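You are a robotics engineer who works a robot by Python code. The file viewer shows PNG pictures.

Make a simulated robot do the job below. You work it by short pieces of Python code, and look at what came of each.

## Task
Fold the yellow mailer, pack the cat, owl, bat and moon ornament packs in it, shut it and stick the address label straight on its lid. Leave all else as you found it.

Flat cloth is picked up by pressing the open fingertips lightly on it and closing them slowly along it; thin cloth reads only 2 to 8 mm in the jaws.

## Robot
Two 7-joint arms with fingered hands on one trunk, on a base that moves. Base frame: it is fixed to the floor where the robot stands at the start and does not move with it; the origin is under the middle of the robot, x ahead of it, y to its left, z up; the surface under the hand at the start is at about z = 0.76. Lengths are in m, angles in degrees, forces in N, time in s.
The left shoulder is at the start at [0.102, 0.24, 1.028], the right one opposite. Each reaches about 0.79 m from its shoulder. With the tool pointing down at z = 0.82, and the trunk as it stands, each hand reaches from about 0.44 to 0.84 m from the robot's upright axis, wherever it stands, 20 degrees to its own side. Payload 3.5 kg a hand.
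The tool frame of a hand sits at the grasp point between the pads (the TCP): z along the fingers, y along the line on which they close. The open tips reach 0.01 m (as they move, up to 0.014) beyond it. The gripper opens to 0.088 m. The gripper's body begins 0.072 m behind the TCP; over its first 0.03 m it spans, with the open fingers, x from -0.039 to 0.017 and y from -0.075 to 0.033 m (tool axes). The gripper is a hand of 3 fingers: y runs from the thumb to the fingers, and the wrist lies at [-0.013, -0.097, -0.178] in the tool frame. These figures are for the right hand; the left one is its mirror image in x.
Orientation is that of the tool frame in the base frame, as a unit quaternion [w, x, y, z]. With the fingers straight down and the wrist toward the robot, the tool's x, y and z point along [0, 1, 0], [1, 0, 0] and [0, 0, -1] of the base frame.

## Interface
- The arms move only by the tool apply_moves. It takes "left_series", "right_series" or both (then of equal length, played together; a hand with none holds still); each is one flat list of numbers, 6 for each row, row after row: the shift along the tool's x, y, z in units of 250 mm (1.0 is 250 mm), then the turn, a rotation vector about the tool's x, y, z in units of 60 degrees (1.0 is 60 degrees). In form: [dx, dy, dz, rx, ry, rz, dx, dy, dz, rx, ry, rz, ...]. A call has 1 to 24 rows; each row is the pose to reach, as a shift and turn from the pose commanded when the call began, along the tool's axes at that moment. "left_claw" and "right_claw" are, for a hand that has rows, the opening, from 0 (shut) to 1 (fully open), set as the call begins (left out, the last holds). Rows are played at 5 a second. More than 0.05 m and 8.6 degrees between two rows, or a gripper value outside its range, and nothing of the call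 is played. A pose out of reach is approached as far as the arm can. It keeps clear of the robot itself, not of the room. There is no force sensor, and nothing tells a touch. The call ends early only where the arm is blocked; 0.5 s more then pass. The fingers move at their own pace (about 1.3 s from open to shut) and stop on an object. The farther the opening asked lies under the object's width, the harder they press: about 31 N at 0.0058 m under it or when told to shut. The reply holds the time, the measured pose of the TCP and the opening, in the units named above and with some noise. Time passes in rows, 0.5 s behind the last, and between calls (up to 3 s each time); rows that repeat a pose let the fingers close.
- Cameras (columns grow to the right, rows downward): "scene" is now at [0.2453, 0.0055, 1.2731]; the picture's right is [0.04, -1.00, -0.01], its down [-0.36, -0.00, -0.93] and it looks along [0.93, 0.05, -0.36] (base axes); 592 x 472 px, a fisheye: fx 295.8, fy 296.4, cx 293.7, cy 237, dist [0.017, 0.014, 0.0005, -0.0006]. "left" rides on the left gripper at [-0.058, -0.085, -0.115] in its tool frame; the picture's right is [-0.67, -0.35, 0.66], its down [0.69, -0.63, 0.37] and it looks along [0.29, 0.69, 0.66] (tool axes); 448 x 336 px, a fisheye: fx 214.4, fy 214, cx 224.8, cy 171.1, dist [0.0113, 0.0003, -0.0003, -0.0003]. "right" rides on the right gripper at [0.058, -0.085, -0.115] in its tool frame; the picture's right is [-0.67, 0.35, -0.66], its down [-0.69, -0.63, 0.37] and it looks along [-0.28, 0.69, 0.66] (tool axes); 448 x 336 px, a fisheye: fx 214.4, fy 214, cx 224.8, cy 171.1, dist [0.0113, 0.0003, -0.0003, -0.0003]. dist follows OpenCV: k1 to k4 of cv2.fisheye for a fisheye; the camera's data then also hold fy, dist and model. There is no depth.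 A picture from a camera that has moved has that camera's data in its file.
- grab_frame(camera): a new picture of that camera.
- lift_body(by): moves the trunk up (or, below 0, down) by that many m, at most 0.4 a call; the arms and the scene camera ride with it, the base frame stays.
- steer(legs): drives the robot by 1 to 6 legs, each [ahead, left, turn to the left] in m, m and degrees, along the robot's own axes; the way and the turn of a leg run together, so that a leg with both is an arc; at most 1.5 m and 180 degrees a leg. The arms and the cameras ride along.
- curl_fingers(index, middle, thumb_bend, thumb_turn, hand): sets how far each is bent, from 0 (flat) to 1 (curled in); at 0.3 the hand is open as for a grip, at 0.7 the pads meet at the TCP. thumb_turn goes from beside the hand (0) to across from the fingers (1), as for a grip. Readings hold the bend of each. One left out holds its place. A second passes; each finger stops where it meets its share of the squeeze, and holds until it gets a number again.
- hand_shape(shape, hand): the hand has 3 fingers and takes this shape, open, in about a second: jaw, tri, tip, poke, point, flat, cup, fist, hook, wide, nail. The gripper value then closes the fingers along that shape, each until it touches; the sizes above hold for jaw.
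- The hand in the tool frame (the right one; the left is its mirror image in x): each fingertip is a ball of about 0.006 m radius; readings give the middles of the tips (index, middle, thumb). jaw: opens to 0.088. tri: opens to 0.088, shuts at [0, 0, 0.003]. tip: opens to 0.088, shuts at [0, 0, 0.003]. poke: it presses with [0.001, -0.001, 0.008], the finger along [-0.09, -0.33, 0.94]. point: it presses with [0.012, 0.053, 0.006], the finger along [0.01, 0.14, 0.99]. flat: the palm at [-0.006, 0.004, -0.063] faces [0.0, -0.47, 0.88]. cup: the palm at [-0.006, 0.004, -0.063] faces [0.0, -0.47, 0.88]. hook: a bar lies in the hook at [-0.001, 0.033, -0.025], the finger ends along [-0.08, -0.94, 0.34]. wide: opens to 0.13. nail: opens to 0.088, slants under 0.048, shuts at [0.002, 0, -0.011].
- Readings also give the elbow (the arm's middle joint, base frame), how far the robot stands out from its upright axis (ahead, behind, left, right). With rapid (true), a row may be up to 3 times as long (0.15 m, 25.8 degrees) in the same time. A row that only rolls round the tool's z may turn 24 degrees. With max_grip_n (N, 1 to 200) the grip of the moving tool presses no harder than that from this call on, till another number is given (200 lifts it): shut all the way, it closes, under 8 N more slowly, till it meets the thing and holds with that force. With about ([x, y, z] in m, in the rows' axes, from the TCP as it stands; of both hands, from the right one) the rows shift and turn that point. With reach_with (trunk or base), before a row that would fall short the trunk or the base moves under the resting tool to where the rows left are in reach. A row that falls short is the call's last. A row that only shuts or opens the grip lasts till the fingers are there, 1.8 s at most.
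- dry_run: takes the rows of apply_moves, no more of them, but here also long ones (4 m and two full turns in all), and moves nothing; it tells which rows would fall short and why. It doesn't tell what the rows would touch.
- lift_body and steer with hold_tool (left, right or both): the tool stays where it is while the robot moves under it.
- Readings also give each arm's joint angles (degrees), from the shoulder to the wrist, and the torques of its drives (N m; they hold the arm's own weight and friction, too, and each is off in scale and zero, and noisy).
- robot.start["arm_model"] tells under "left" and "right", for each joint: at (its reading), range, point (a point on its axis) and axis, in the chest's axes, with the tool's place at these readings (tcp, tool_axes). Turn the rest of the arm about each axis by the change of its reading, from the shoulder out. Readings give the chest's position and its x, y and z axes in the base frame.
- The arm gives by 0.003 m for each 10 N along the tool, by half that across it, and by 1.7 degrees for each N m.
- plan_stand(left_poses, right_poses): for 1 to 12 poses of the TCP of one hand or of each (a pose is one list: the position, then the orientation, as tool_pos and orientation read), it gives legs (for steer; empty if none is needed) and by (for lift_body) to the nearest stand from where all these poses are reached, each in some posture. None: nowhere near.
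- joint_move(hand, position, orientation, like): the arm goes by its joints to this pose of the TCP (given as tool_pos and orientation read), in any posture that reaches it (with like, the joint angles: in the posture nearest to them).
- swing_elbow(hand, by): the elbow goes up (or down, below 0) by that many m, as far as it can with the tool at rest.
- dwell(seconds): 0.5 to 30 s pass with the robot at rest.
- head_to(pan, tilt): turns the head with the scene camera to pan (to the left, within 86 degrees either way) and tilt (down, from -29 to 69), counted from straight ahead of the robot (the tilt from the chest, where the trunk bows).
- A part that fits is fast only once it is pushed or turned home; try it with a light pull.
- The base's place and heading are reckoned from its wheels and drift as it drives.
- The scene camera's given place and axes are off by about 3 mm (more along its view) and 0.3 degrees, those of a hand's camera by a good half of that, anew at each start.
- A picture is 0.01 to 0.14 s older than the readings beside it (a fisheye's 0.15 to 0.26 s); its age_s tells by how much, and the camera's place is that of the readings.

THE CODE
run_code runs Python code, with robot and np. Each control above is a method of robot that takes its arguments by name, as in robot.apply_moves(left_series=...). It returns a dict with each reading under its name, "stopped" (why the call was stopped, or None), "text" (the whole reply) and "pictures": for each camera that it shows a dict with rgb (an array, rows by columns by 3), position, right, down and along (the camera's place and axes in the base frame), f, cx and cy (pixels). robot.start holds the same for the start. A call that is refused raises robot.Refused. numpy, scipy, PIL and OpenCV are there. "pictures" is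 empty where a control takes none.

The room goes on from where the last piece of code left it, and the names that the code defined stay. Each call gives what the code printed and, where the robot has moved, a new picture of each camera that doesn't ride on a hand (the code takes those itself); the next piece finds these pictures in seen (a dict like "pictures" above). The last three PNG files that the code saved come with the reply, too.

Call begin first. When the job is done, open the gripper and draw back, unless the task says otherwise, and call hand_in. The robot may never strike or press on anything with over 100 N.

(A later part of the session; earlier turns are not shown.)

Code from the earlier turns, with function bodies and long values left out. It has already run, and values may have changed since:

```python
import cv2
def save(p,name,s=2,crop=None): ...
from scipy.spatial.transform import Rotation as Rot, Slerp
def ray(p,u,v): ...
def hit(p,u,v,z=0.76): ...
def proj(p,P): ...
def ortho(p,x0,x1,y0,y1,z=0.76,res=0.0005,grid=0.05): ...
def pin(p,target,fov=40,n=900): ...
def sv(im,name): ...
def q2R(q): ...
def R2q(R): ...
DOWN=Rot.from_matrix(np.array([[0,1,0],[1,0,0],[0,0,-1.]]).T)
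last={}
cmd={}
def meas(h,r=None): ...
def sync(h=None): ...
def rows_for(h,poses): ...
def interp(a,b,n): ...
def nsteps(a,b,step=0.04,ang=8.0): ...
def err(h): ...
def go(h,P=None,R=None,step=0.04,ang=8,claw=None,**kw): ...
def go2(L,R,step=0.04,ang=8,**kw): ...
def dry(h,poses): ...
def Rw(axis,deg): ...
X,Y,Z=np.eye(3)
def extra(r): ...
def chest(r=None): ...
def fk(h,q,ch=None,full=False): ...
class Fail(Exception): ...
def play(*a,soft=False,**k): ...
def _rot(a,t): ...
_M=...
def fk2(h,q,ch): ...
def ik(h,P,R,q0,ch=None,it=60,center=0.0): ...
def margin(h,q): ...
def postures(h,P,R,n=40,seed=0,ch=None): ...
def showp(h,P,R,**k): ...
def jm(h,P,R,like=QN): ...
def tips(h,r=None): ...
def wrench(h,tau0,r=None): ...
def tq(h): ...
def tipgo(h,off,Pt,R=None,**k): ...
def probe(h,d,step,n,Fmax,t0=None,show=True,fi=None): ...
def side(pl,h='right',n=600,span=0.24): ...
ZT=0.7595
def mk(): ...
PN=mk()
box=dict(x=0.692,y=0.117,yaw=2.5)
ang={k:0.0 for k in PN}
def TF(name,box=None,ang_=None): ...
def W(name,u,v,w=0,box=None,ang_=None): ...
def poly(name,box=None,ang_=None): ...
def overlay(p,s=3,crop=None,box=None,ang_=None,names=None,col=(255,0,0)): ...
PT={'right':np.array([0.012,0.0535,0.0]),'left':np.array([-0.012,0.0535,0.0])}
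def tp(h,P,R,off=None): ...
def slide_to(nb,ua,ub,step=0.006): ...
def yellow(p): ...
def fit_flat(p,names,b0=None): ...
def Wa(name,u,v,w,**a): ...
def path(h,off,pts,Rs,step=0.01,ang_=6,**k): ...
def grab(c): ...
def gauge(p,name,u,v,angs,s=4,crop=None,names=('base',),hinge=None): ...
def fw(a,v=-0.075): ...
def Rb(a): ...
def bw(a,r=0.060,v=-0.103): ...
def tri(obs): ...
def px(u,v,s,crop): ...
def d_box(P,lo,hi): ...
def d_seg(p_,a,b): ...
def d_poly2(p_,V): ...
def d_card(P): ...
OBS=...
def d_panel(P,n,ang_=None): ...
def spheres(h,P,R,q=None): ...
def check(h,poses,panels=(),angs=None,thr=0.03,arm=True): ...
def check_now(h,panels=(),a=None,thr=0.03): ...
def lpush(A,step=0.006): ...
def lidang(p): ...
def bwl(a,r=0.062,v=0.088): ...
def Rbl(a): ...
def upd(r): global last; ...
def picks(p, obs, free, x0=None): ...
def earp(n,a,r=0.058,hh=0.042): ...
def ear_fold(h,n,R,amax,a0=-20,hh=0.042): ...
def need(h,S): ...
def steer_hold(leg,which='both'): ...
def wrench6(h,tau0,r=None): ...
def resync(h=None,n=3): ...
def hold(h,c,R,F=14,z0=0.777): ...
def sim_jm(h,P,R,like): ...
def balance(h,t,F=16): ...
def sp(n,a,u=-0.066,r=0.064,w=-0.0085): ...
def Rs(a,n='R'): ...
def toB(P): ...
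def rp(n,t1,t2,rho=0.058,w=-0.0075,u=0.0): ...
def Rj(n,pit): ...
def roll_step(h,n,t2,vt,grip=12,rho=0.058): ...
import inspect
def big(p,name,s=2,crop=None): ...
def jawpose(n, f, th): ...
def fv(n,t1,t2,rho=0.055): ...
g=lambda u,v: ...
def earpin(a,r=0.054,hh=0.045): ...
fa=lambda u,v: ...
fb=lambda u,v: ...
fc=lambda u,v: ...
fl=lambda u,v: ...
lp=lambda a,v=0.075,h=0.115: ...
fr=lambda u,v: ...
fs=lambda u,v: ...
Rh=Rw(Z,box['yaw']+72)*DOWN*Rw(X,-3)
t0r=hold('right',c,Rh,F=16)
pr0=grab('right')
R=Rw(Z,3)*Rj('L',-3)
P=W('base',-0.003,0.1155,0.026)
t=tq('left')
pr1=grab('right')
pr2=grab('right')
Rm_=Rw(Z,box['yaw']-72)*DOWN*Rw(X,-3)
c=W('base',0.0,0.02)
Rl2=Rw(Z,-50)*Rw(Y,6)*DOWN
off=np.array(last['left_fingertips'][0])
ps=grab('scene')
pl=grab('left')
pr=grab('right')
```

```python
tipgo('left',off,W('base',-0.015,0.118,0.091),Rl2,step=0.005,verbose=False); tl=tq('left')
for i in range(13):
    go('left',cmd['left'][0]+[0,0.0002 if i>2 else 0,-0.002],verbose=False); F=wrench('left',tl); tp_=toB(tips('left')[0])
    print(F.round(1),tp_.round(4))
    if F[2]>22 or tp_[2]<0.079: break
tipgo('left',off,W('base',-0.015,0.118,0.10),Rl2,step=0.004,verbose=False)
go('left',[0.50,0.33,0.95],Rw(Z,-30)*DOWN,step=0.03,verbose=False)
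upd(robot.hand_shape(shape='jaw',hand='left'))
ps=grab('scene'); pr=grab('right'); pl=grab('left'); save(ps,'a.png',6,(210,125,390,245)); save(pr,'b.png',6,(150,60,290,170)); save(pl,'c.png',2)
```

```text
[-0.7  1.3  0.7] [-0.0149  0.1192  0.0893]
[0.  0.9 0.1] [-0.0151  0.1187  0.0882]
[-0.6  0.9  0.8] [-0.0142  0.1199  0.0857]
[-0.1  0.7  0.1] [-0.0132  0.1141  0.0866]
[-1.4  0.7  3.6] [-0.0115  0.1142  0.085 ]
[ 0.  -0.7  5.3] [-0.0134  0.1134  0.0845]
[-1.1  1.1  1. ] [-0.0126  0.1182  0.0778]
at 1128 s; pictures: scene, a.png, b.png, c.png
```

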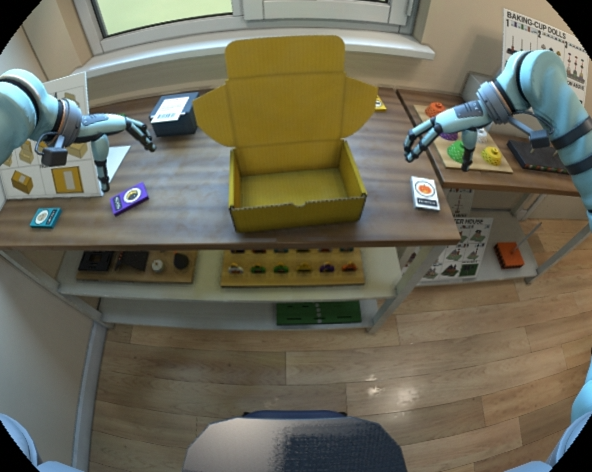

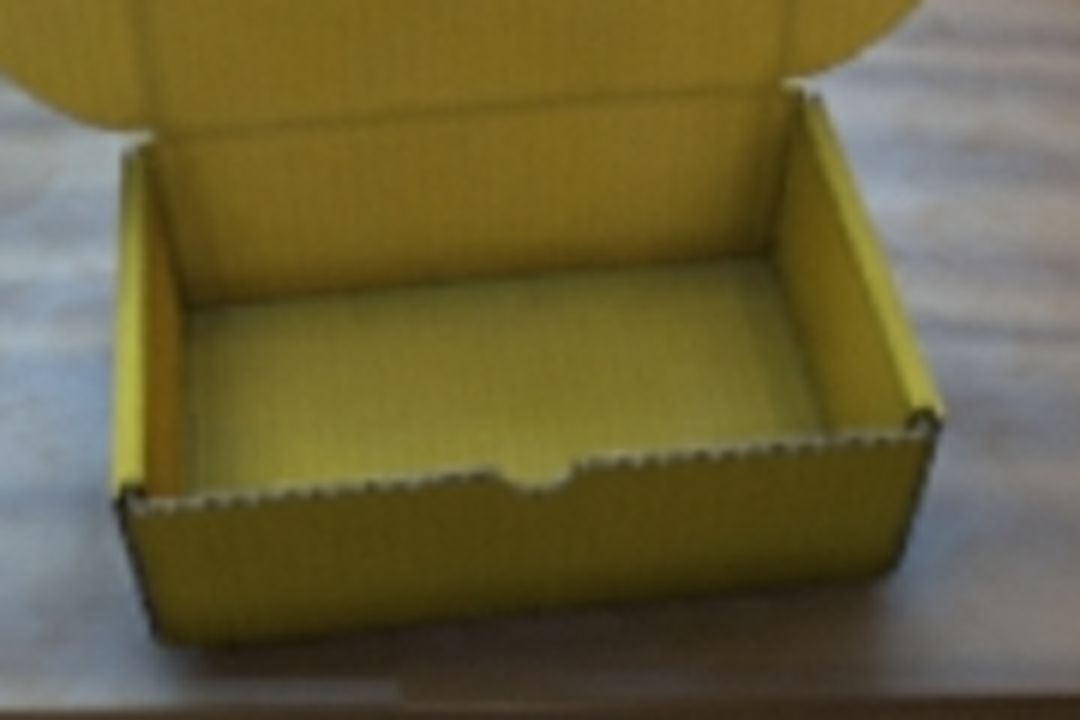

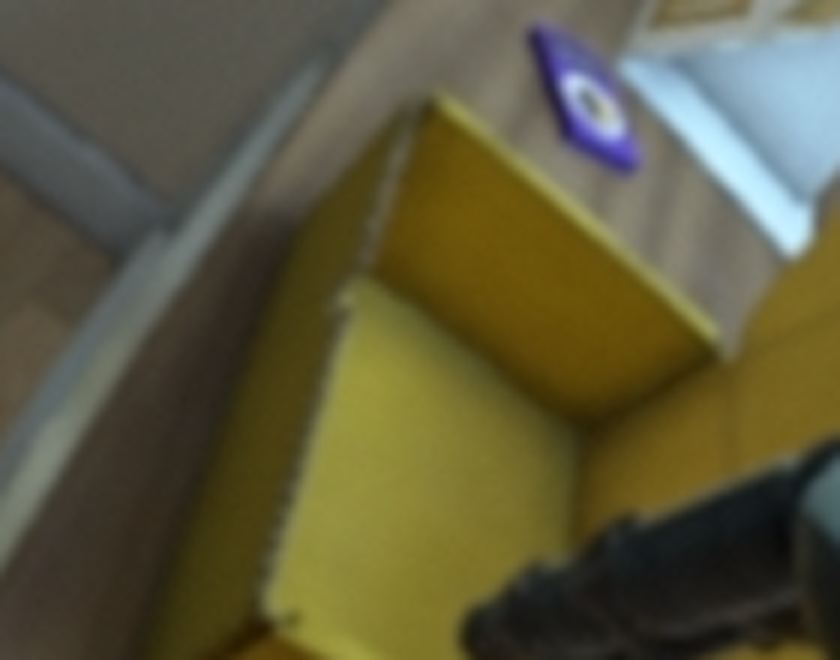

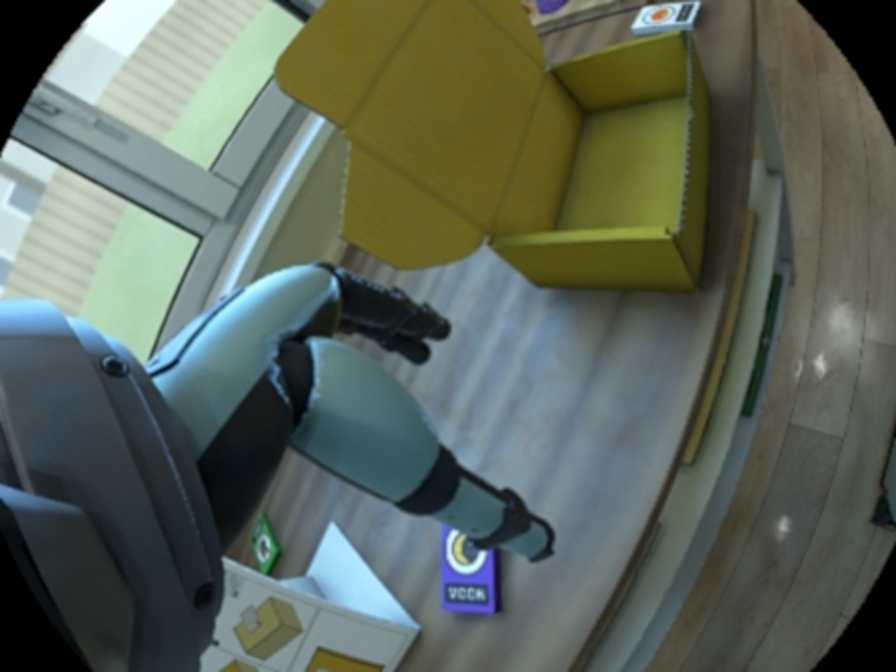

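```python
fs=lambda u,v: px(u,v,6,(210,125)); fl=lambda u,v: px(u,v,2,(0,0))
obs=[('base',-0.0772,0.1195,fs(156,641)),('base',-0.0772,-0.1195,fs(895,572)),('front',-0.1547,-0.1178,fs(935,432)),('front',-0.1547,0.1178,fs(135,507)),('back',0.1547,0.1095,fs(158,134)),('back',0.1547,-0.1095,fs(788,82)),('outL',0.078,0.1985,fs(122,152)),('outL',-0.078,0.1985,fs(115,497)),('outR',-0.078,-0.1985,fs(943,418)),
('outL',-0.078,0.1195,fl(697,291),pl),('outL',0.078,0.1195,fl(538,287),pl),('outL',-0.078,0.1985,fl(676,235),pl),('outL',0.078,0.1985,fl(492,247),pl)]
r_,e_=picks(ps,obs,['x','y','yaw','front','back','outL','outR']); print(r_,e_)
box.update({k:r_[k] for k in('x','y','yaw')}); ang.update({k:r_[k] for k in r_ if k in PN})
sv(overlay(pl,6,(230,90,370,160),names=['stL','outL']),'a.png')
print(toB(W('stL',0,0.207)),toB(W('stL',0,0.1985)))
```

```text
{'x': 0.5945, 'y': 0.0727, 'yaw': 7.1223, 'front': 86.5173, 'back': 84.5256, 'outL': 89.0752, 'outR': 89.7039} 1.7
[-4.89969208e-17  1.12276175e-01  7.91269003e-02] [5.72504295e-18 1.20775068e-01 7.89897095e-02]
at 1128 s; pictures: a.png
```

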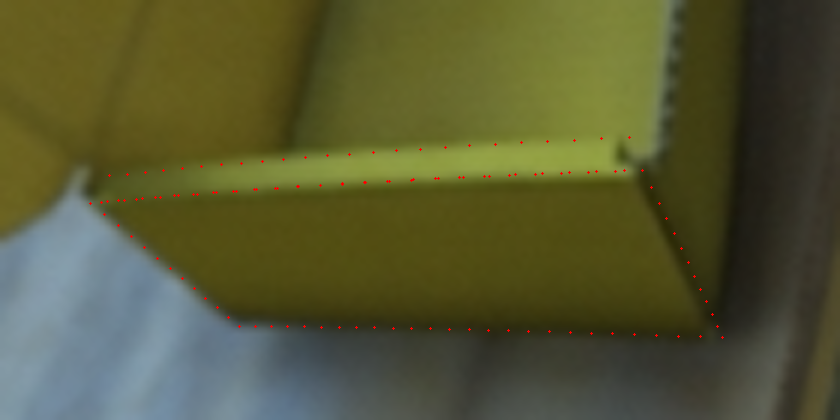

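```python
R=Rw(Z,box['yaw']-90)*Rw(Y,4)*DOWN
offc=np.array([0.002,0.006,0.003])
go('left',W('base',-0.015,0.13,0.13),R,step=0.03,claw=0.0,max_grip_n=200,verbose=False)
play(L=[cmd['left']]*3,verbose=False); print(last['left_fingertips'])
offc=np.mean(last['left_fingertips'][:2],0)
tipgo('left',offc,W('base',-0.015,0.1165,0.091),R,step=0.01,verbose=False); tl=tq('left')
for i in range(13):
    go('left',cmd['left'][0]+[0,0,-0.002],verbose=False); F=wrench('left',tl); tp_=toB(tips('left'))
    print(F.round(1),tp_.round(4).tolist())
    if F[2]>25 or tp_[0,2]<0.080: break
tipgo('left',offc,W('base',-0.015,0.1165,0.10),R,step=0.004,verbose=False)
go('left',[0.50,0.33,0.95],Rw(Z,-30)*DOWN,step=0.03,claw=1.0,verbose=False)
ps=grab('scene'); pr=grab('right'); save(ps,'a.png',6,(210,125,390,245)); save(pr,'b.png',6,(150,60,290,170))
```

```text
[[-0.0054, -0.0024, 0.0017], [0.0099, -0.0002, 0.0016], [0.0023, 0.0008, -0.0001]]
[-3.   1.6  1.2] [[-0.0243, 0.1171, 0.0899], [-0.009, 0.115, 0.0898], [-0.0166, 0.1138, 0.0915]]
[-1.7  1.5  0.8] [[-0.0235, 0.1175, 0.0869], [-0.0082, 0.1154, 0.0868], [-0.0158, 0.1142, 0.0885]]
[-1.5  0.1  2.5] [[-0.0216, 0.1162, 0.0872], [-0.0063, 0.1141, 0.0871], [-0.0152, 0.1126, 0.0896]]
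[-0.1 -0.4  6.6] [[-0.0229, 0.1169, 0.0861], [-0.0093, 0.1153, 0.086], [-0.017, 0.1131, 0.0886]]
[ 1.6 -0.  10.5] [[-0.0226, 0.1143, 0.0873], [-0.0095, 0.1142, 0.0872], [-0.0173, 0.1123, 0.09]]
[-2.9  0.8 14.5] [[-0.0235, 0.117, 0.0869], [-0.0095, 0.1145, 0.0857], [-0.0174, 0.1116, 0.0874]]
[-1.8 -0.4 17.1] [[-0.0236, 0.1177, 0.0865], [-0.0088, 0.1161, 0.0873], [-0.0173, 0.1108, 0.0873]]
[-5.5 -0.  16.2] [[-0.0232, 0.1202, 0.0857], [-0.0113, 0.119, 0.0874], [-0.0163, 0.1061, 0.086]]
[-5.5 -0.4 17. ] [[-0.0229, 0.1215, 0.0857], [-0.0109, 0.1225, 0.0866], [-0.016, 0.1074, 0.086]]
[-4.8  0.2 19.4] [[-0.0219, 0.1204, 0.0843], [-0.01, 0.1215, 0.0852], [-0.015, 0.1063, 0.0846]]
[-6.8  0.7 23. ] [[-0.0216, 0.1217, 0.0849], [-0.0098, 0.1216, 0.0849], [-0.0149, 0.1065, 0.0843]]
[-7.  -0.2 27.8] [[-0.0225, 0.1216, 0.085], [-0.0109, 0.1209, 0.0846], [-0.016, 0.1057, 0.084]]
at 1149 s; pictures: scene, a.png, b.png
```

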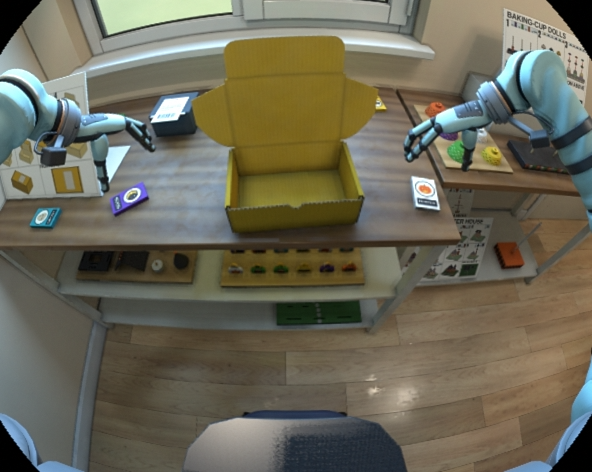

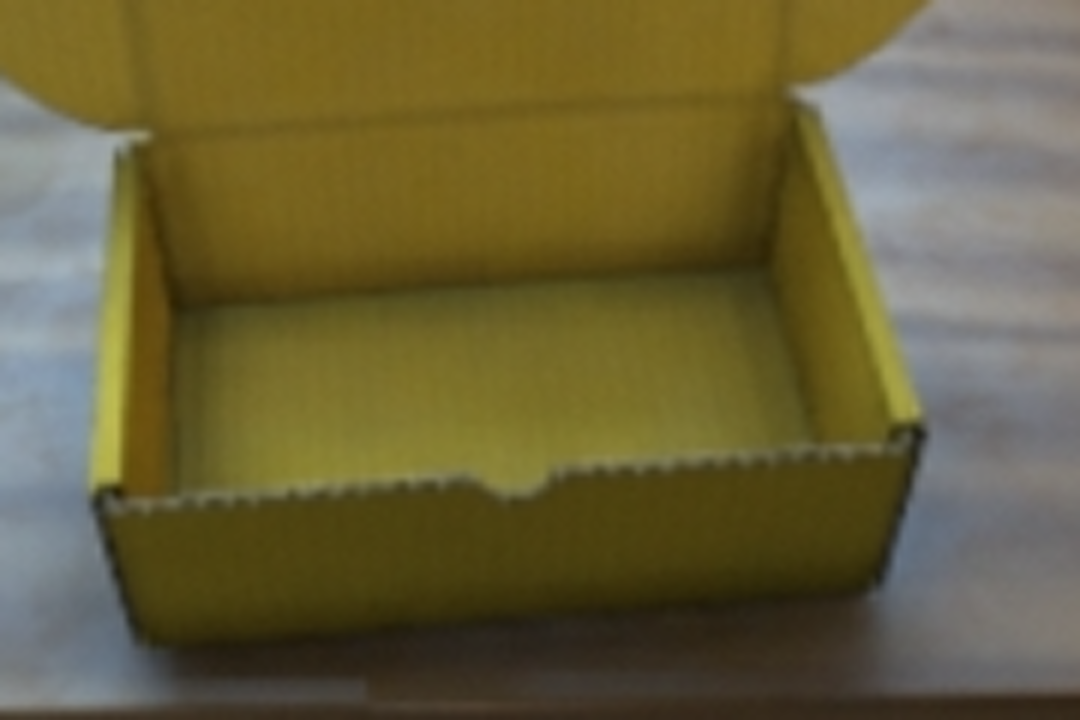

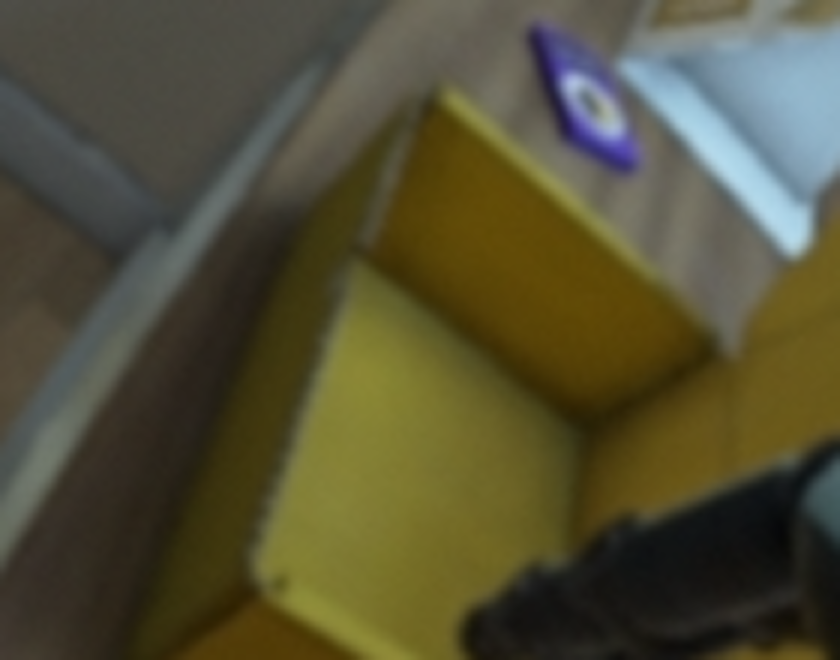

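```python
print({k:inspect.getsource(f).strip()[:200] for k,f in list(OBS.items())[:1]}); print(OBS.keys())
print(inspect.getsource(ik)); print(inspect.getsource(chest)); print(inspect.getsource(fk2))
go2(([0.44,0.30,0.98],Rw(Z,-30)*DOWN),([0.44,-0.15,0.98],Rw(Z,30)*DOWN),verbose=False)
r=upd(robot.lift_body(by=0.3)); sync('left'); sync('right'); print(r['text'][:1800])
```

```text
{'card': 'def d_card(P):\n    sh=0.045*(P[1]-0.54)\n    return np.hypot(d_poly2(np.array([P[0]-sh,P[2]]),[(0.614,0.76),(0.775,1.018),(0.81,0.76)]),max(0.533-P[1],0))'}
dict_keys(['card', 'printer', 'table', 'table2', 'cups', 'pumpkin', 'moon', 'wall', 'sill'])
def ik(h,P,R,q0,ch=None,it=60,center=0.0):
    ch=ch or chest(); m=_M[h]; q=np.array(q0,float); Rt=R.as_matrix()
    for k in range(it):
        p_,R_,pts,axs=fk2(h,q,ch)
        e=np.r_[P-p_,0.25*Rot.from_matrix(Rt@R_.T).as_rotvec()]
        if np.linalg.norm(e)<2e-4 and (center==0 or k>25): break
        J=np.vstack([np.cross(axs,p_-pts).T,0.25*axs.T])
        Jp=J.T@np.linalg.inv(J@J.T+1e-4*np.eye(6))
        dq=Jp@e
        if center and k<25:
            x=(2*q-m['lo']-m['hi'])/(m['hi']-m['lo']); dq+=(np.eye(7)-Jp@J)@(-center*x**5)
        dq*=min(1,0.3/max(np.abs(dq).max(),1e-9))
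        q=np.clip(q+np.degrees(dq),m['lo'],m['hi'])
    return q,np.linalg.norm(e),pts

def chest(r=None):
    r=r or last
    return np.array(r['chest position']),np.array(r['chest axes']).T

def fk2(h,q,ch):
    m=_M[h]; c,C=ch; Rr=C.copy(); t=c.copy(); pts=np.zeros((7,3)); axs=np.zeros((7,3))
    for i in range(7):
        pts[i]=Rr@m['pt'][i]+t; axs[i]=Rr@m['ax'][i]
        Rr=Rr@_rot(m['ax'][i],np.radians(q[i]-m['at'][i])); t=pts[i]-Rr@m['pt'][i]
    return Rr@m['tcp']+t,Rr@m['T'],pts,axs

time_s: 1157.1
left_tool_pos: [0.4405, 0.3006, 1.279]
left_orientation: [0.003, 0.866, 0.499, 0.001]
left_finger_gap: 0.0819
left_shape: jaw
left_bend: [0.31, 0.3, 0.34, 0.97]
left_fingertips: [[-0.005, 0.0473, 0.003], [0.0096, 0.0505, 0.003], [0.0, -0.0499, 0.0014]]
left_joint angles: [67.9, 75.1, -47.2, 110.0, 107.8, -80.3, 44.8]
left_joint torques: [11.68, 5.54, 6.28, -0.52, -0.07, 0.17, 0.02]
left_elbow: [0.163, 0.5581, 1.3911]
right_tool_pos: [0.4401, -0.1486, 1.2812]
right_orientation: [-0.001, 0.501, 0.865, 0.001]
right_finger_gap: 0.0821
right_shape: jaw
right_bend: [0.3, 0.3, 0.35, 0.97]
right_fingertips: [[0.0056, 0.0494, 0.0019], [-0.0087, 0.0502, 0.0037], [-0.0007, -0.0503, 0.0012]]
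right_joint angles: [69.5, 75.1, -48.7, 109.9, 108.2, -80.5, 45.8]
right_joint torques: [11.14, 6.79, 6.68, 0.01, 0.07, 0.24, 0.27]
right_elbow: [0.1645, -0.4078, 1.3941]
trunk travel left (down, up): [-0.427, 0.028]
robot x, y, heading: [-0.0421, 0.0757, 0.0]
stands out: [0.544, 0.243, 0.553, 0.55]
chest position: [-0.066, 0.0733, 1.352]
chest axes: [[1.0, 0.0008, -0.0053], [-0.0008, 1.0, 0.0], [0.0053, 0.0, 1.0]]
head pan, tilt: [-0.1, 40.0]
at 1157 s; pictures: scene
```

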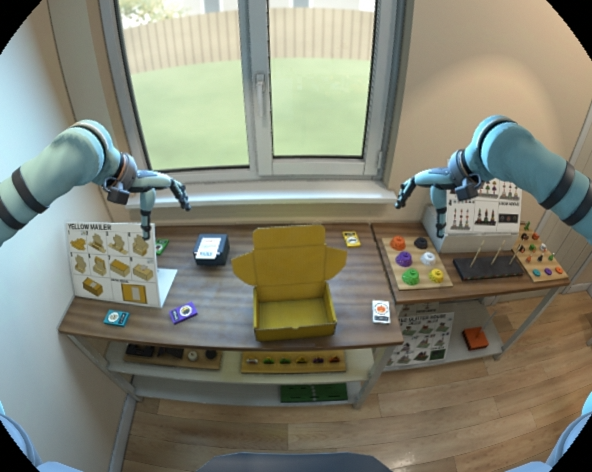

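```python
r=upd(robot.steer(legs=[[0.21,0.16,0]])); sync('left'); sync('right'); print(r['robot x, y, heading'],r['stopped'],extra(r))
upd(robot.head_to(pan=35,tilt=45))
ps=grab('scene'); pl=grab('left'); save(ps,'a.png',2); save(pl,'b.png',2); print(ps['position'])
```

```text
[0.1794, 0.2353, 0.1] None {}
[0.2426 0.2809 1.5658]
at 1164 s; pictures: scene, a.png, b.png
```

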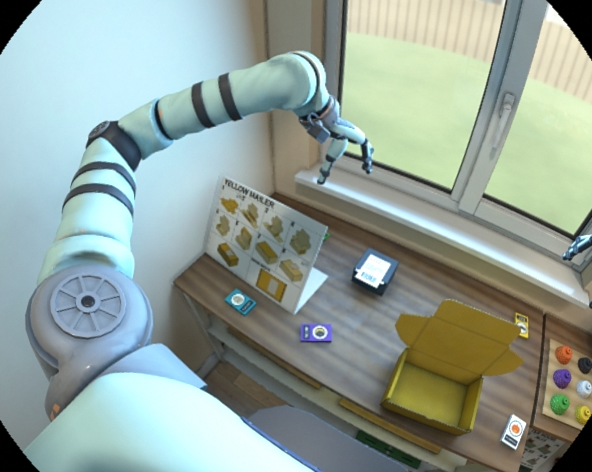

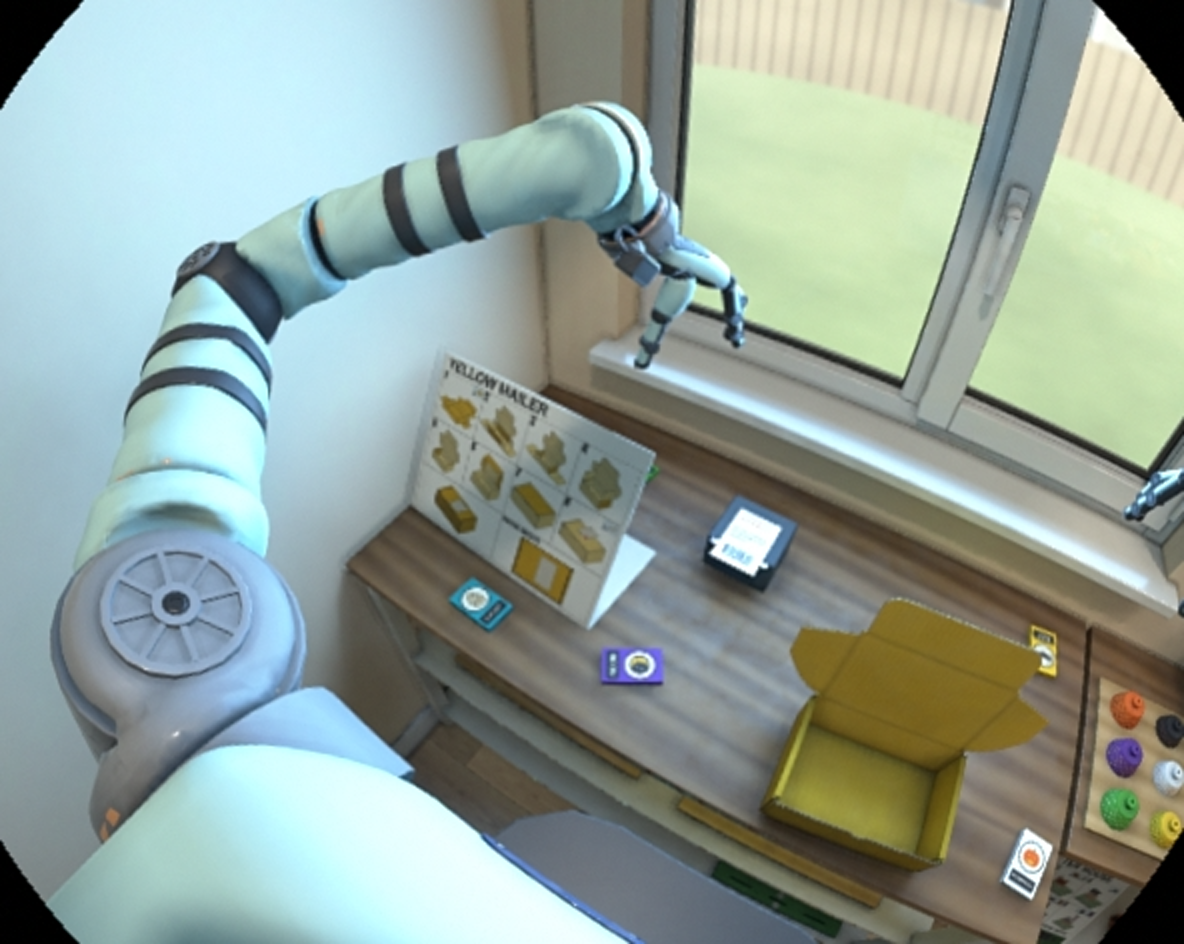

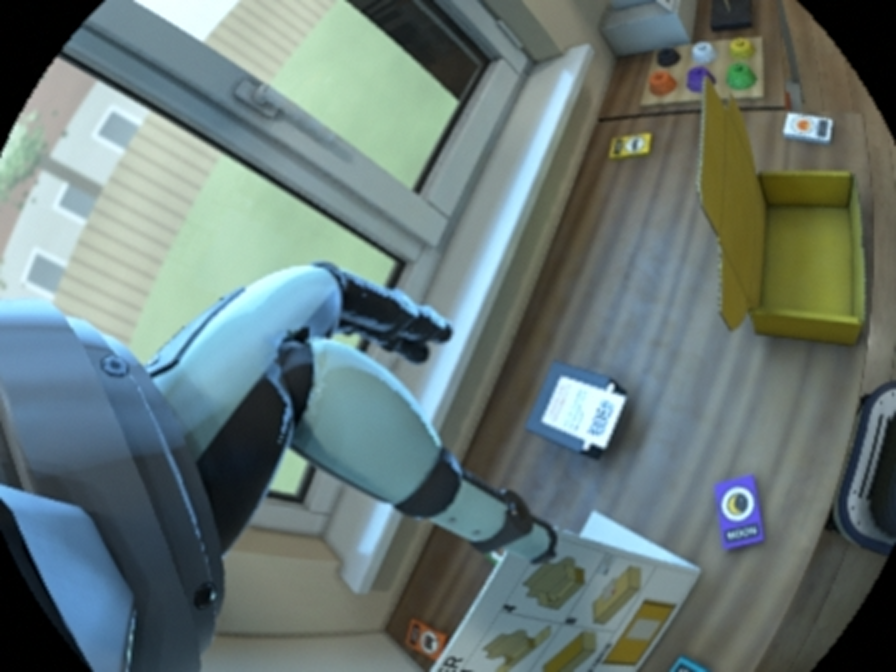

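```python
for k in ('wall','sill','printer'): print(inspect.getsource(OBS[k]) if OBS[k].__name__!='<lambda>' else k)
Rv=Rw(Z,55)*Rw(Y,-10)*DOWN
S=interp(cmd['left'],(np.array([0.80,0.62,1.20]),Rv),14)
print(dry('left',S)['text']); check('left',S[1::3],thr=0.1)
```

```text
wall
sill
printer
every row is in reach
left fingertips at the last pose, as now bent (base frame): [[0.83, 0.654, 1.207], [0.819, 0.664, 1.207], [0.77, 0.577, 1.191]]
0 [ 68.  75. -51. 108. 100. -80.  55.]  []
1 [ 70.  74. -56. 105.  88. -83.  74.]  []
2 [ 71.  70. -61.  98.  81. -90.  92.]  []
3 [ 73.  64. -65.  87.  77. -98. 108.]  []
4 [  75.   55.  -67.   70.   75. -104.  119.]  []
at 1166 s; pictures: scene
```

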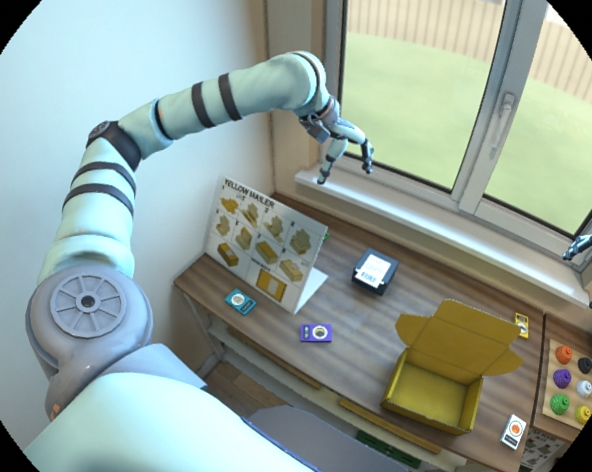

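```python
pl_a=pl; ps_a=ps
play(L=S); print(last['left_elbow'],last['stands out'])
pl=grab('left'); pl_b=pl; save(pl,'a.png',2.5)
S2=interp(cmd['left'],(np.array([0.88,0.66,1.15]),Rw(Z,50)*Rw(Y,-10)*DOWN),4); print(dry('left',S2)['text'])
```

```text
left at [0.7986 0.619  1.1993] err mm [-1.4 -1.  -0.7] ang [ 0.2 -0.1 -0.1] gap 0.0819
[0.452, 0.6465, 1.3553] [0.664, 0.261, 0.477, 0.551]
every row is in reach
left fingertips at the last pose, as now bent (base frame): [[0.913, 0.691, 1.157], [0.903, 0.702, 1.157], [0.847, 0.62, 1.142]]
at 1172 s; pictures: scene, a.png
```

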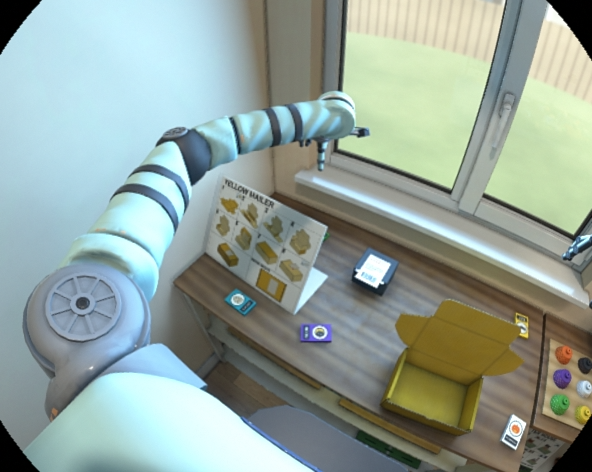

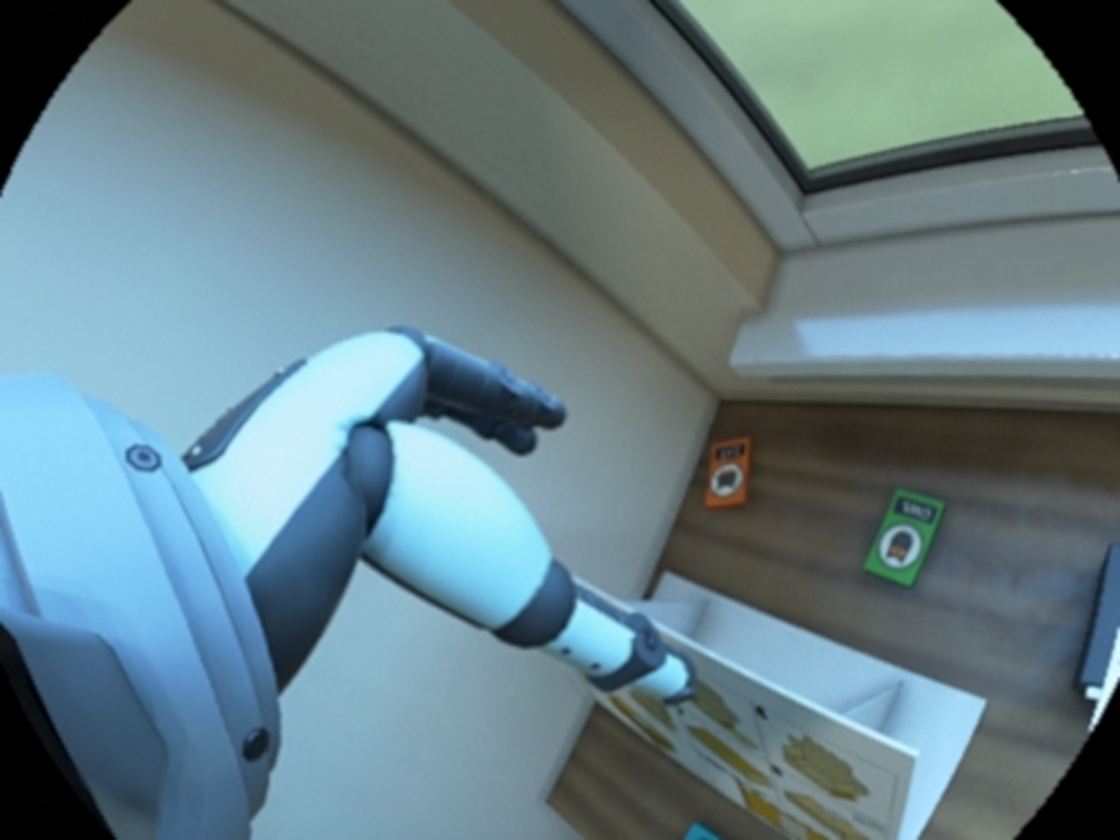

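```python
play(L=S2); pl=grab('left'); pl_c=pl
sv(ortho(pl_c,0.75,1.13,0.55,1.0,z=ZT+0.013,res=0.0004),'a.png'); sv(ortho(pl_b,0.75,1.13,0.55,1.0,z=ZT+0.013,res=0.0004),'b.png'); save(pl_c,'c.png',2.5)
```

```text
left at [0.8793 0.658  1.1497] err mm [-0.7 -2.  -0.3] ang [ 0.4 -0.  -0. ] gap 0.0819
at 1176 s; pictures: scene, a.png, b.png, c.png
```

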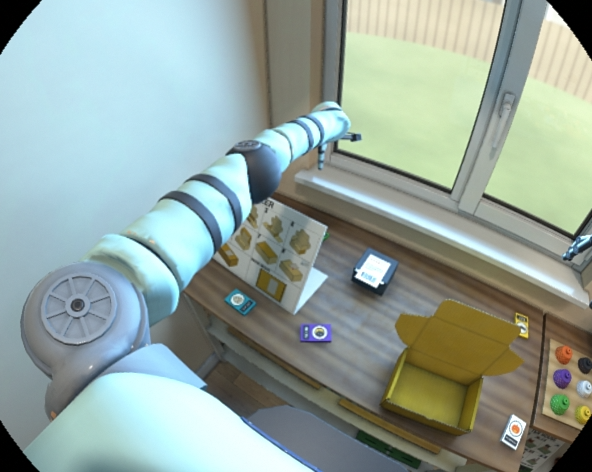

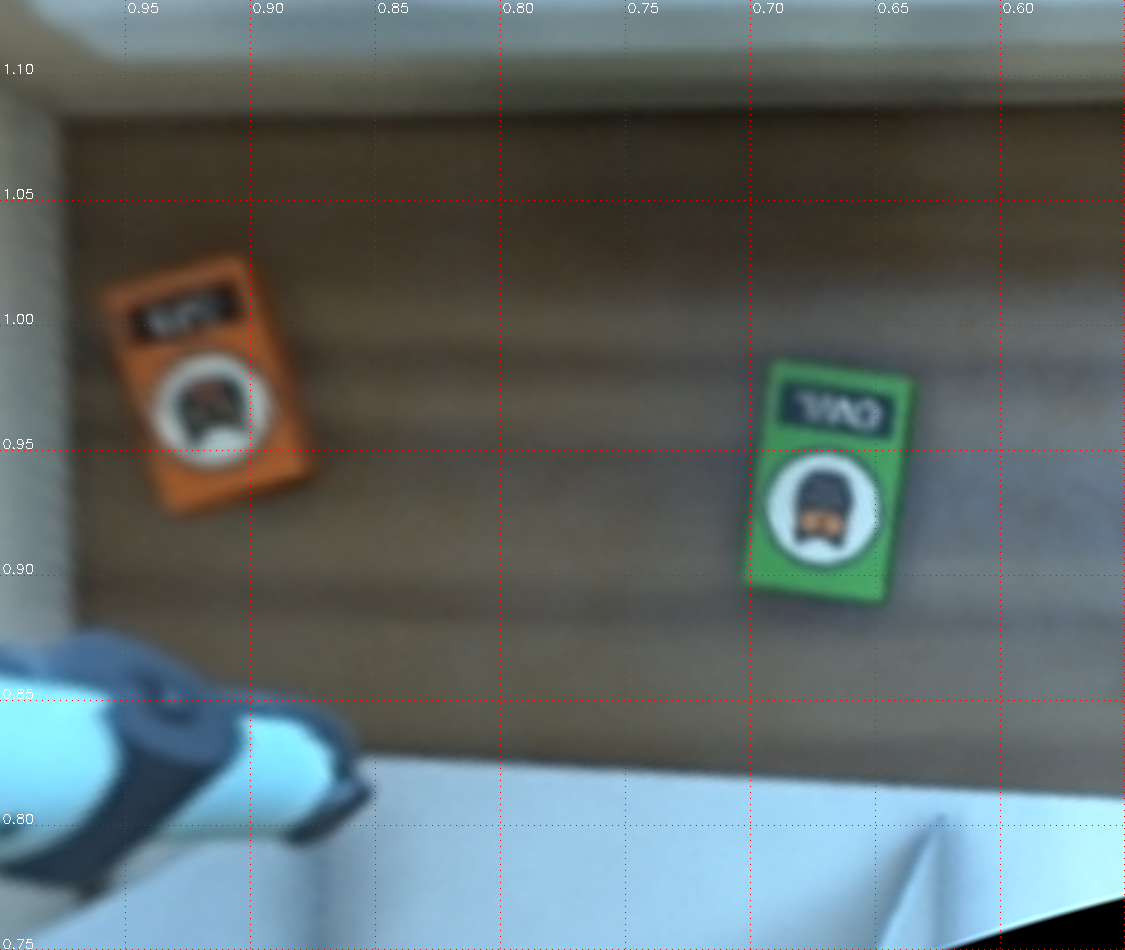

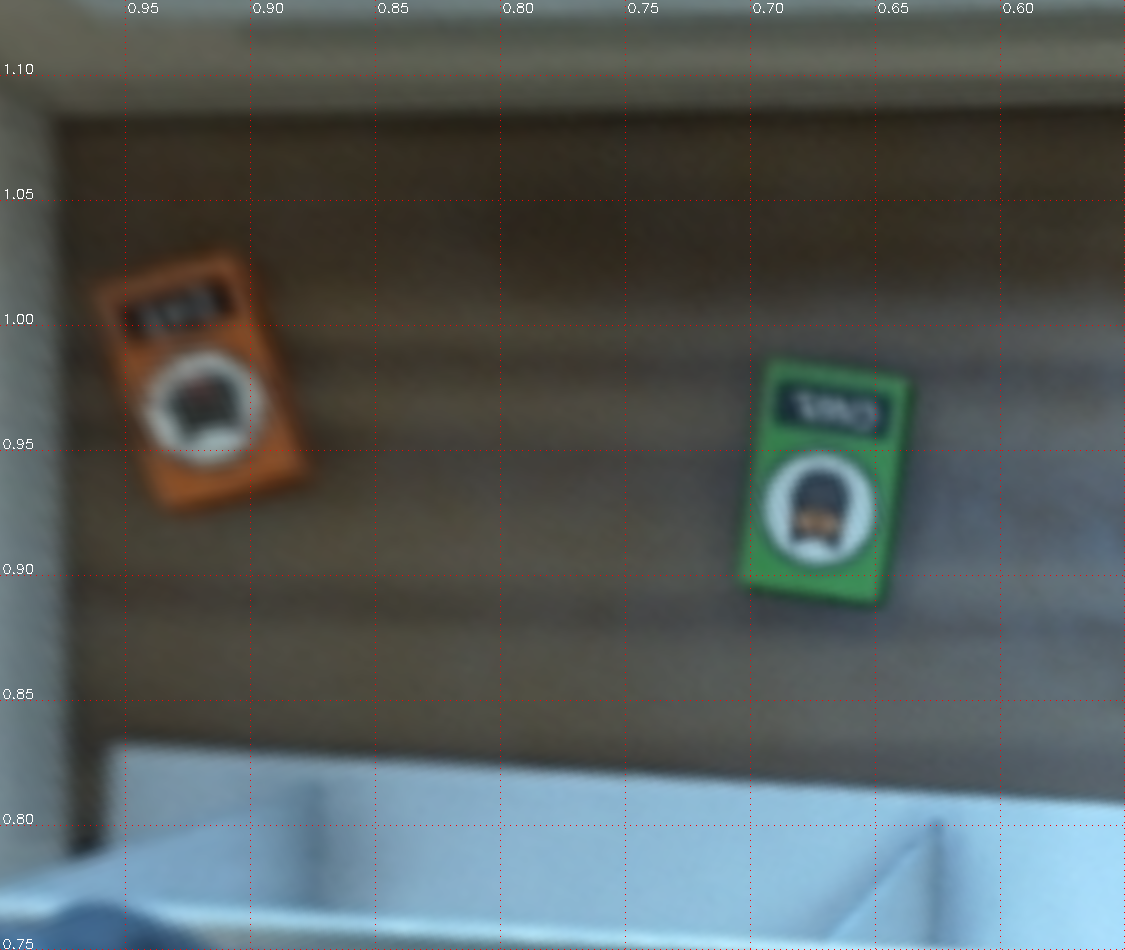

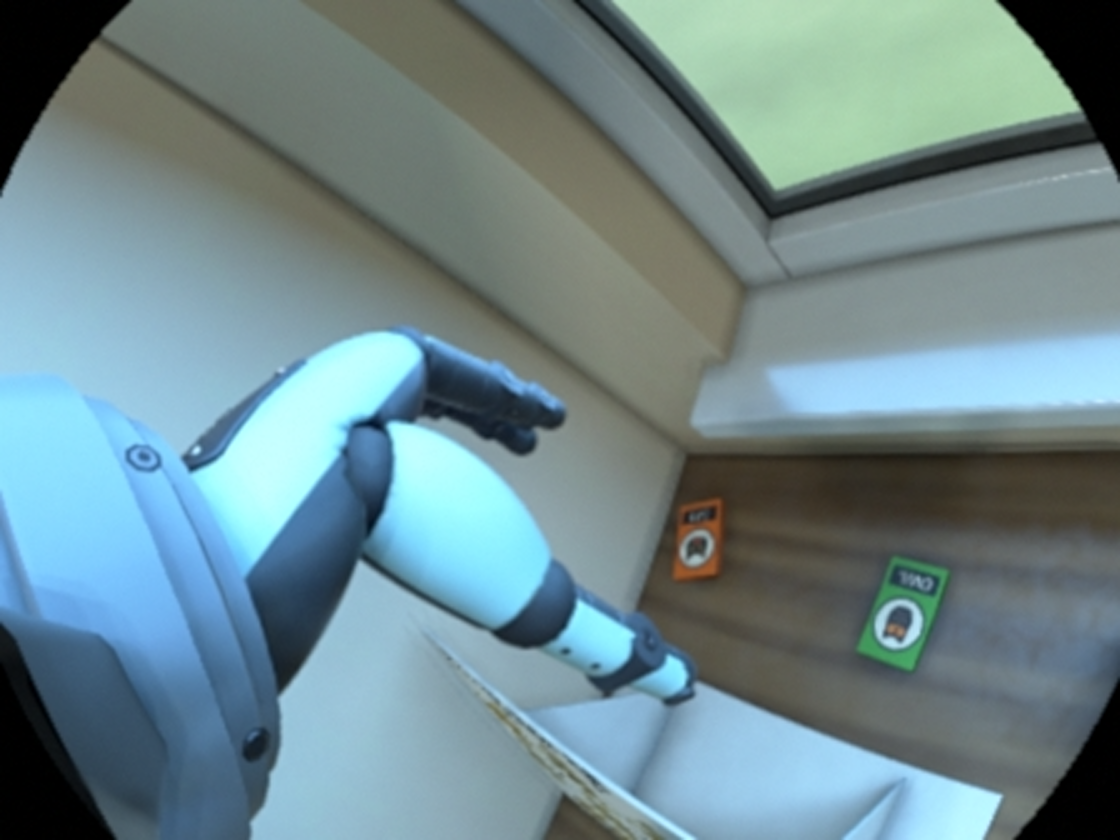

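```python
f=lambda u,v: px(u,v,2.5,(0,0)); f2=lambda u,v: px(u,v,2,(0,0))
print('sill corner top',tri([(pl_b,*f(730,362)),(pl_c,*f(693,421)),(pl_a,*f2(364,592)),(ps_a,*f2(589,355))]))
print('room corner at table',tri([(pl_b,*f(720,400)),(pl_c,*f(686,453)),(pl_a,*f2(385,630)),(ps_a,*f2(551,383))]))
print('card top right',tri([(pl_b,*f(916,753)),(ps_a,*f2(656,456))]))
print('card top left',tri([(pl_c,*f(408,618)),(ps_a,*f2(443,347))]))
print('card foot right back',hit(pl_b,*f(987,701),ZT),hit(ps_a,*f2(655,552),ZT),' bottom right',hit(ps_a,*f2(588,629),ZT),' bottom left',hit(ps_a,*f2(410,506),ZT),'table front left',hit(ps_a,*f2(347,566),ZT))
print('gusset',tri([(pl_b,*f(900,682)),(pl_c,*f(905,780))]))
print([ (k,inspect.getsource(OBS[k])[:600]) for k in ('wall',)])
m=_M['left']; p_,R_,pts,axs=fk2('left',last['left_joint angles'],chest()); print(pts.round(3), np.linalg.norm(pts[3]-pts[1]), np.linalg.norm(pts[5]-pts[3]))
```

```text
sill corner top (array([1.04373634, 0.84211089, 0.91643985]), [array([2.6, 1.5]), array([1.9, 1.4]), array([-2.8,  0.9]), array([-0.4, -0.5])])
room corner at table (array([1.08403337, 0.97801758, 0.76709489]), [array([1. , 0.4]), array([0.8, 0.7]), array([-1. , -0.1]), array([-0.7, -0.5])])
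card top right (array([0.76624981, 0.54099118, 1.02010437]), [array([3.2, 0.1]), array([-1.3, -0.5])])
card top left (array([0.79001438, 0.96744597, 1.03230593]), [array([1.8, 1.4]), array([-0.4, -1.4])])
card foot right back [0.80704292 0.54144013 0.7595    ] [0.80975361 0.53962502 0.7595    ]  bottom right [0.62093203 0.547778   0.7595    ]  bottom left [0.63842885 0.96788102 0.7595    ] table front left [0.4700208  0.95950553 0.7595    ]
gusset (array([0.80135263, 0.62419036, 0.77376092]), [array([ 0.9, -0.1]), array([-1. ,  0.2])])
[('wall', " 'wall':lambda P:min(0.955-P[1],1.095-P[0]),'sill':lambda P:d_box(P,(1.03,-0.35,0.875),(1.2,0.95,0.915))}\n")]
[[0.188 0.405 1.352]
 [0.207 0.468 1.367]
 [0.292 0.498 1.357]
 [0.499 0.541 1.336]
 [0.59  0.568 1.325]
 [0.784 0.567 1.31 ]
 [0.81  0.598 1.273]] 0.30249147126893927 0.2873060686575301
at 1176 s; pictures: none, as the robot has not moved
```

```python
def d_card(P):
    sh=0.052*(P[1]-0.54)
    a=np.hypot(d_poly2(np.array([P[0]-sh,P[2]]),[(0.618,0.76),(0.768,1.025),(0.772,1.02),(0.76,0.94),(0.812,0.76)]),max(0.538-P[1],0))
    return a
OBS['card']=d_card
OBS['wall']=lambda P:min(0.975-P[1],1.085-P[0] if (P[2]<0.92 or P[1]>0.80) else 1.15-P[0])
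OBS['sill']=lambda P:d_box(P,(1.033,-0.35,0.875),(1.2,0.848,0.92))
go('left',[0.80,0.60,1.25],Rw(Z,40)*DOWN,verbose=False)
go2(([0.66,0.46,1.36],Rw(Z,-20)*DOWN),([0.66,0.01,1.36],Rw(Z,20)*DOWN),verbose=False)
TR=[]
def trk():
    c,C=chest(); x,y,hd=last['robot x, y, heading']; Rz=Rw(Z,-hd); cl=Rz.apply(c-[x,y,0]); ax=Rz.apply(C[:,0])
    TR.append((cl[2],cl[0],np.degrees(np.arcsin(-ax[2])),last['trunk travel left (down, up)'][1])); print(np.round(TR[-1],4),meas('left')[0].round(3))
trk()
for by in (-0.06,-0.06,-0.06,-0.06):
    r=upd(robot.lift_body(by=by)); trk(); print(extra(r),r['stopped'])
sync('left'); sync('right')
```

```text
[ 1.3476 -0.0284  0.3094  0.029 ] [0.658 0.457 1.358]
[ 1.29   -0.0234  1.4612  0.089 ] [0.658 0.458 1.302]
{} None
[ 1.2301 -0.011   3.5718  0.149 ] [0.658 0.457 1.24 ]
{} None
[1.1691e+00 6.7000e-03 6.9267e+00 2.0900e-01] [0.659 0.458 1.182]
{} None
[ 1.106   0.0275 11.087   0.269 ] [0.657 0.457 1.122]
{} None
at 1187 s; pictures: scene
```

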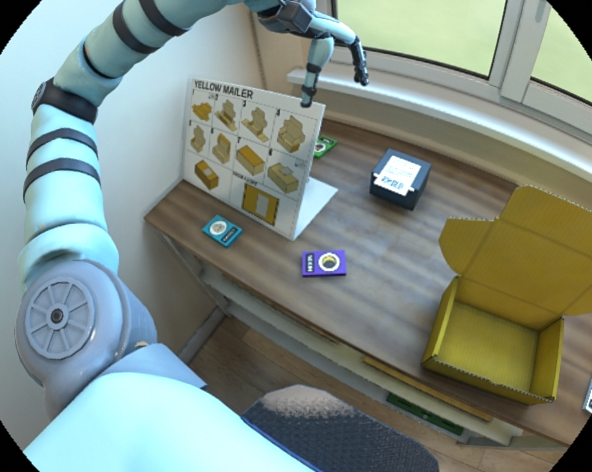

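```python
TRz=np.array([0.91,1.0369,1.106,1.1691,1.2301,1.29,1.3476,1.377]); TRx=np.array([0.125,0.059,0.0275,0.0067,-0.011,-0.0234,-0.0284,-0.029]); TRp=np.array([28.5,16.5,11.09,6.93,3.57,1.46,0.31,0.])
def chest_at(x,y,hd,z):
    Rz=Rw(Z,hd); return np.array([x,y,0])+Rz.apply([np.interp(z,TRz,TRx),0,z]),(Rz*Rw(Y,np.interp(z,TRz,TRp))).as_matrix()
def clear(h,q,ch,obs=('card','wall','sill','printer','table'),half=0.05,detail=False):
    p_,R_,pts,_=fk2(h,q,ch); Rr=Rot.from_matrix(R_)
    sp_=spheres(h,p_,Rr,None)
    for t in (0.15,0.3,0.45,0.6,0.8,1.0): sp_.append(('fore%.2f'%t,pts[5]+(pts[3]-pts[5])*t,0.048 if t<1 else 0.06))
    for t in (0.3,0.6,1.0): sp_.append(('up%.1f'%t,pts[3]+(pts[1]-pts[3])*t,0.058 if t<1 else 0.085))
    res=[(OBS[k](c)-r,n,k) for n,c,r in sp_ for k in obs]
    res+= [(OBS[k](p_+Rr.apply([0,half+0.004,-0.03]))-0.01,'fing',k) for k in obs if k!='table']
    res.sort()
    return res[:5] if detail else res[0][0]
import time
from scipy.optimize import minimize
CAT=np.array([0.9775,0.919,ZT+0.008]); OWL=np.array([0.9375,0.669,ZT+0.008])
def search(h,tgt,yaw,xmax=0.2,n=12,seed=0,pit=(-25,10),rol=(-25,25),dy=8,half=0.042,off=None):
    rng=np.random.default_rng(seed); m=_M[h]; out=[]
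    off=np.zeros(3) if off is None else off
    def un(x): return chest_at(*x[:4]),x[4:11],Rw(Z,yaw+x[11])*Rw(Y,x[12])*Rw(X,x[13])*DOWN
    sc=np.array([.1,.1,20,.1]+[20]*7+[10,10,10])
    lo=np.r_[-0.1,0.0,-100,0.93,m['lo']+8,-dy,pit[0],rol[0]]; hi=np.r_[xmax,0.66,100,1.37,m['hi']-8,dy,pit[1],rol[1]]; lo[7]=18
    def res(z):
        x=z*sc; ch,q,R=un(x); p_,R_,pts,_=fk2(h,q,ch); Rr=Rot.from_matrix(R_)
        e=np.r_[(tgt-R.apply(off)-p_)*3,0.5*(R*Rr.inv()).as_rotvec()]
        sp_=spheres(h,p_,Rr,None)
        for t in (0.15,0.3,0.45,0.6,0.8,1.0): sp_.append(('f',pts[5]+(pts[3]-pts[5])*t,0.048 if t<1 else 0.06))
        for t in (0.3,0.6): sp_.append(('u',pts[3]+(pts[1]-pts[3])*t,0.058))
        c=[max(0,0.035-(OBS[k](c_)-r)) for n_,c_,r in sp_ for k in ('card','wall','sill','printer','table')]
        return np.r_[e,c]
    from scipy.optimize import least_squares
    for i in range(n):
        s=1 if h=='left' else -1
        x0=np.r_[xmax-0.01,rng.uniform(0.3,0.65),-s*rng.uniform(0,80),rng.uniform(1.0,1.3),np.clip(np.array([80,50,-50,50,90,-60,30])+rng.normal(0,45,7),lo[4:11]+1,hi[4:11]-1),0,np.mean(pit),0]
        r=least_squares(res,x0/sc,bounds=(lo/sc,hi/sc),max_nfev=40); x=r.x*sc
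        ch,q,R=un(x); out.append((r.cost,np.linalg.norm(r.fun[:6]),x,clear(h,q,ch,half=half,detail=True)))
    out.sort(key=lambda o:o[0])
    for o in out[:2]: print(h,yaw,'err %.3f'%o[1],o[2].round(2).tolist(),[(round(d*1000),a,b) for d,a,b in o[3][:3]])
    return out
t_=time.time()
o1=search('right',CAT,107,n=4); print(time.time()-t_)
o2=search('left',CAT,107,n=4)
o3=search('left',CAT,17,n=4)
```

```text
right 107 err 0.015 [0.2, 0.66, 73.14, 1.09, 71.08, 95.12, -104.63, 67.75, 156.0, -24.07, -75.73, -8.0, 10.0, -23.29] [(1, 'fing', 'wall'), (5, 'fore0.60', 'card'), (14, 'palm3', 'wall')]
right 107 err 0.029 [0.2, 0.66, 88.79, 1.16, -7.16, 85.9, -29.63, 55.39, 154.18, -29.88, -85.77, -4.17, 9.94, -22.96] [(-2, 'fore0.60', 'card'), (5, 'fing', 'wall'), (10, 'fore0.80', 'card')]
14.08956003189087
left 107 err 0.012 [0.2, 0.66, -68.77, 1.14, 49.5, 95.26, -139.0, 60.63, 144.63, -36.27, 161.47, 7.99, 10.0, -24.84] [(6, 'fore0.60', 'card'), (7, 'fing', 'wall'), (9, 'cam', 'sill')]
left 107 err 0.013 [0.2, 0.66, -70.32, 1.14, 37.88, 97.03, -126.42, 60.22, 143.61, -37.29, 161.06, 7.97, 10.0, -24.38] [(6, 'fore0.60', 'card'), (6, 'fing', 'wall'), (8, 'cam', 'sill')]
left 17 err 0.008 [0.2, 0.66, -66.42, 1.13, 50.4, 95.47, -138.99, 55.6, 153.82, -24.81, 39.13, 7.97, 9.97, 19.36] [(10, 'fore0.60', 'card'), (18, 'fore0.45', 'card'), (33, 'flange', 'sill')]
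left 17 err 0.008 [0.2, 0.66, -65.61, 1.13, 51.71, 94.63, -139.0, 55.26, 150.0, -25.62, 42.44, 7.94, 10.0, 19.81] [(10, 'fore0.60', 'card'), (18, 'fore0.45', 'card'), (33, 'flange', 'sill')]
at 1187 s; pictures: none, as the robot has not moved
```

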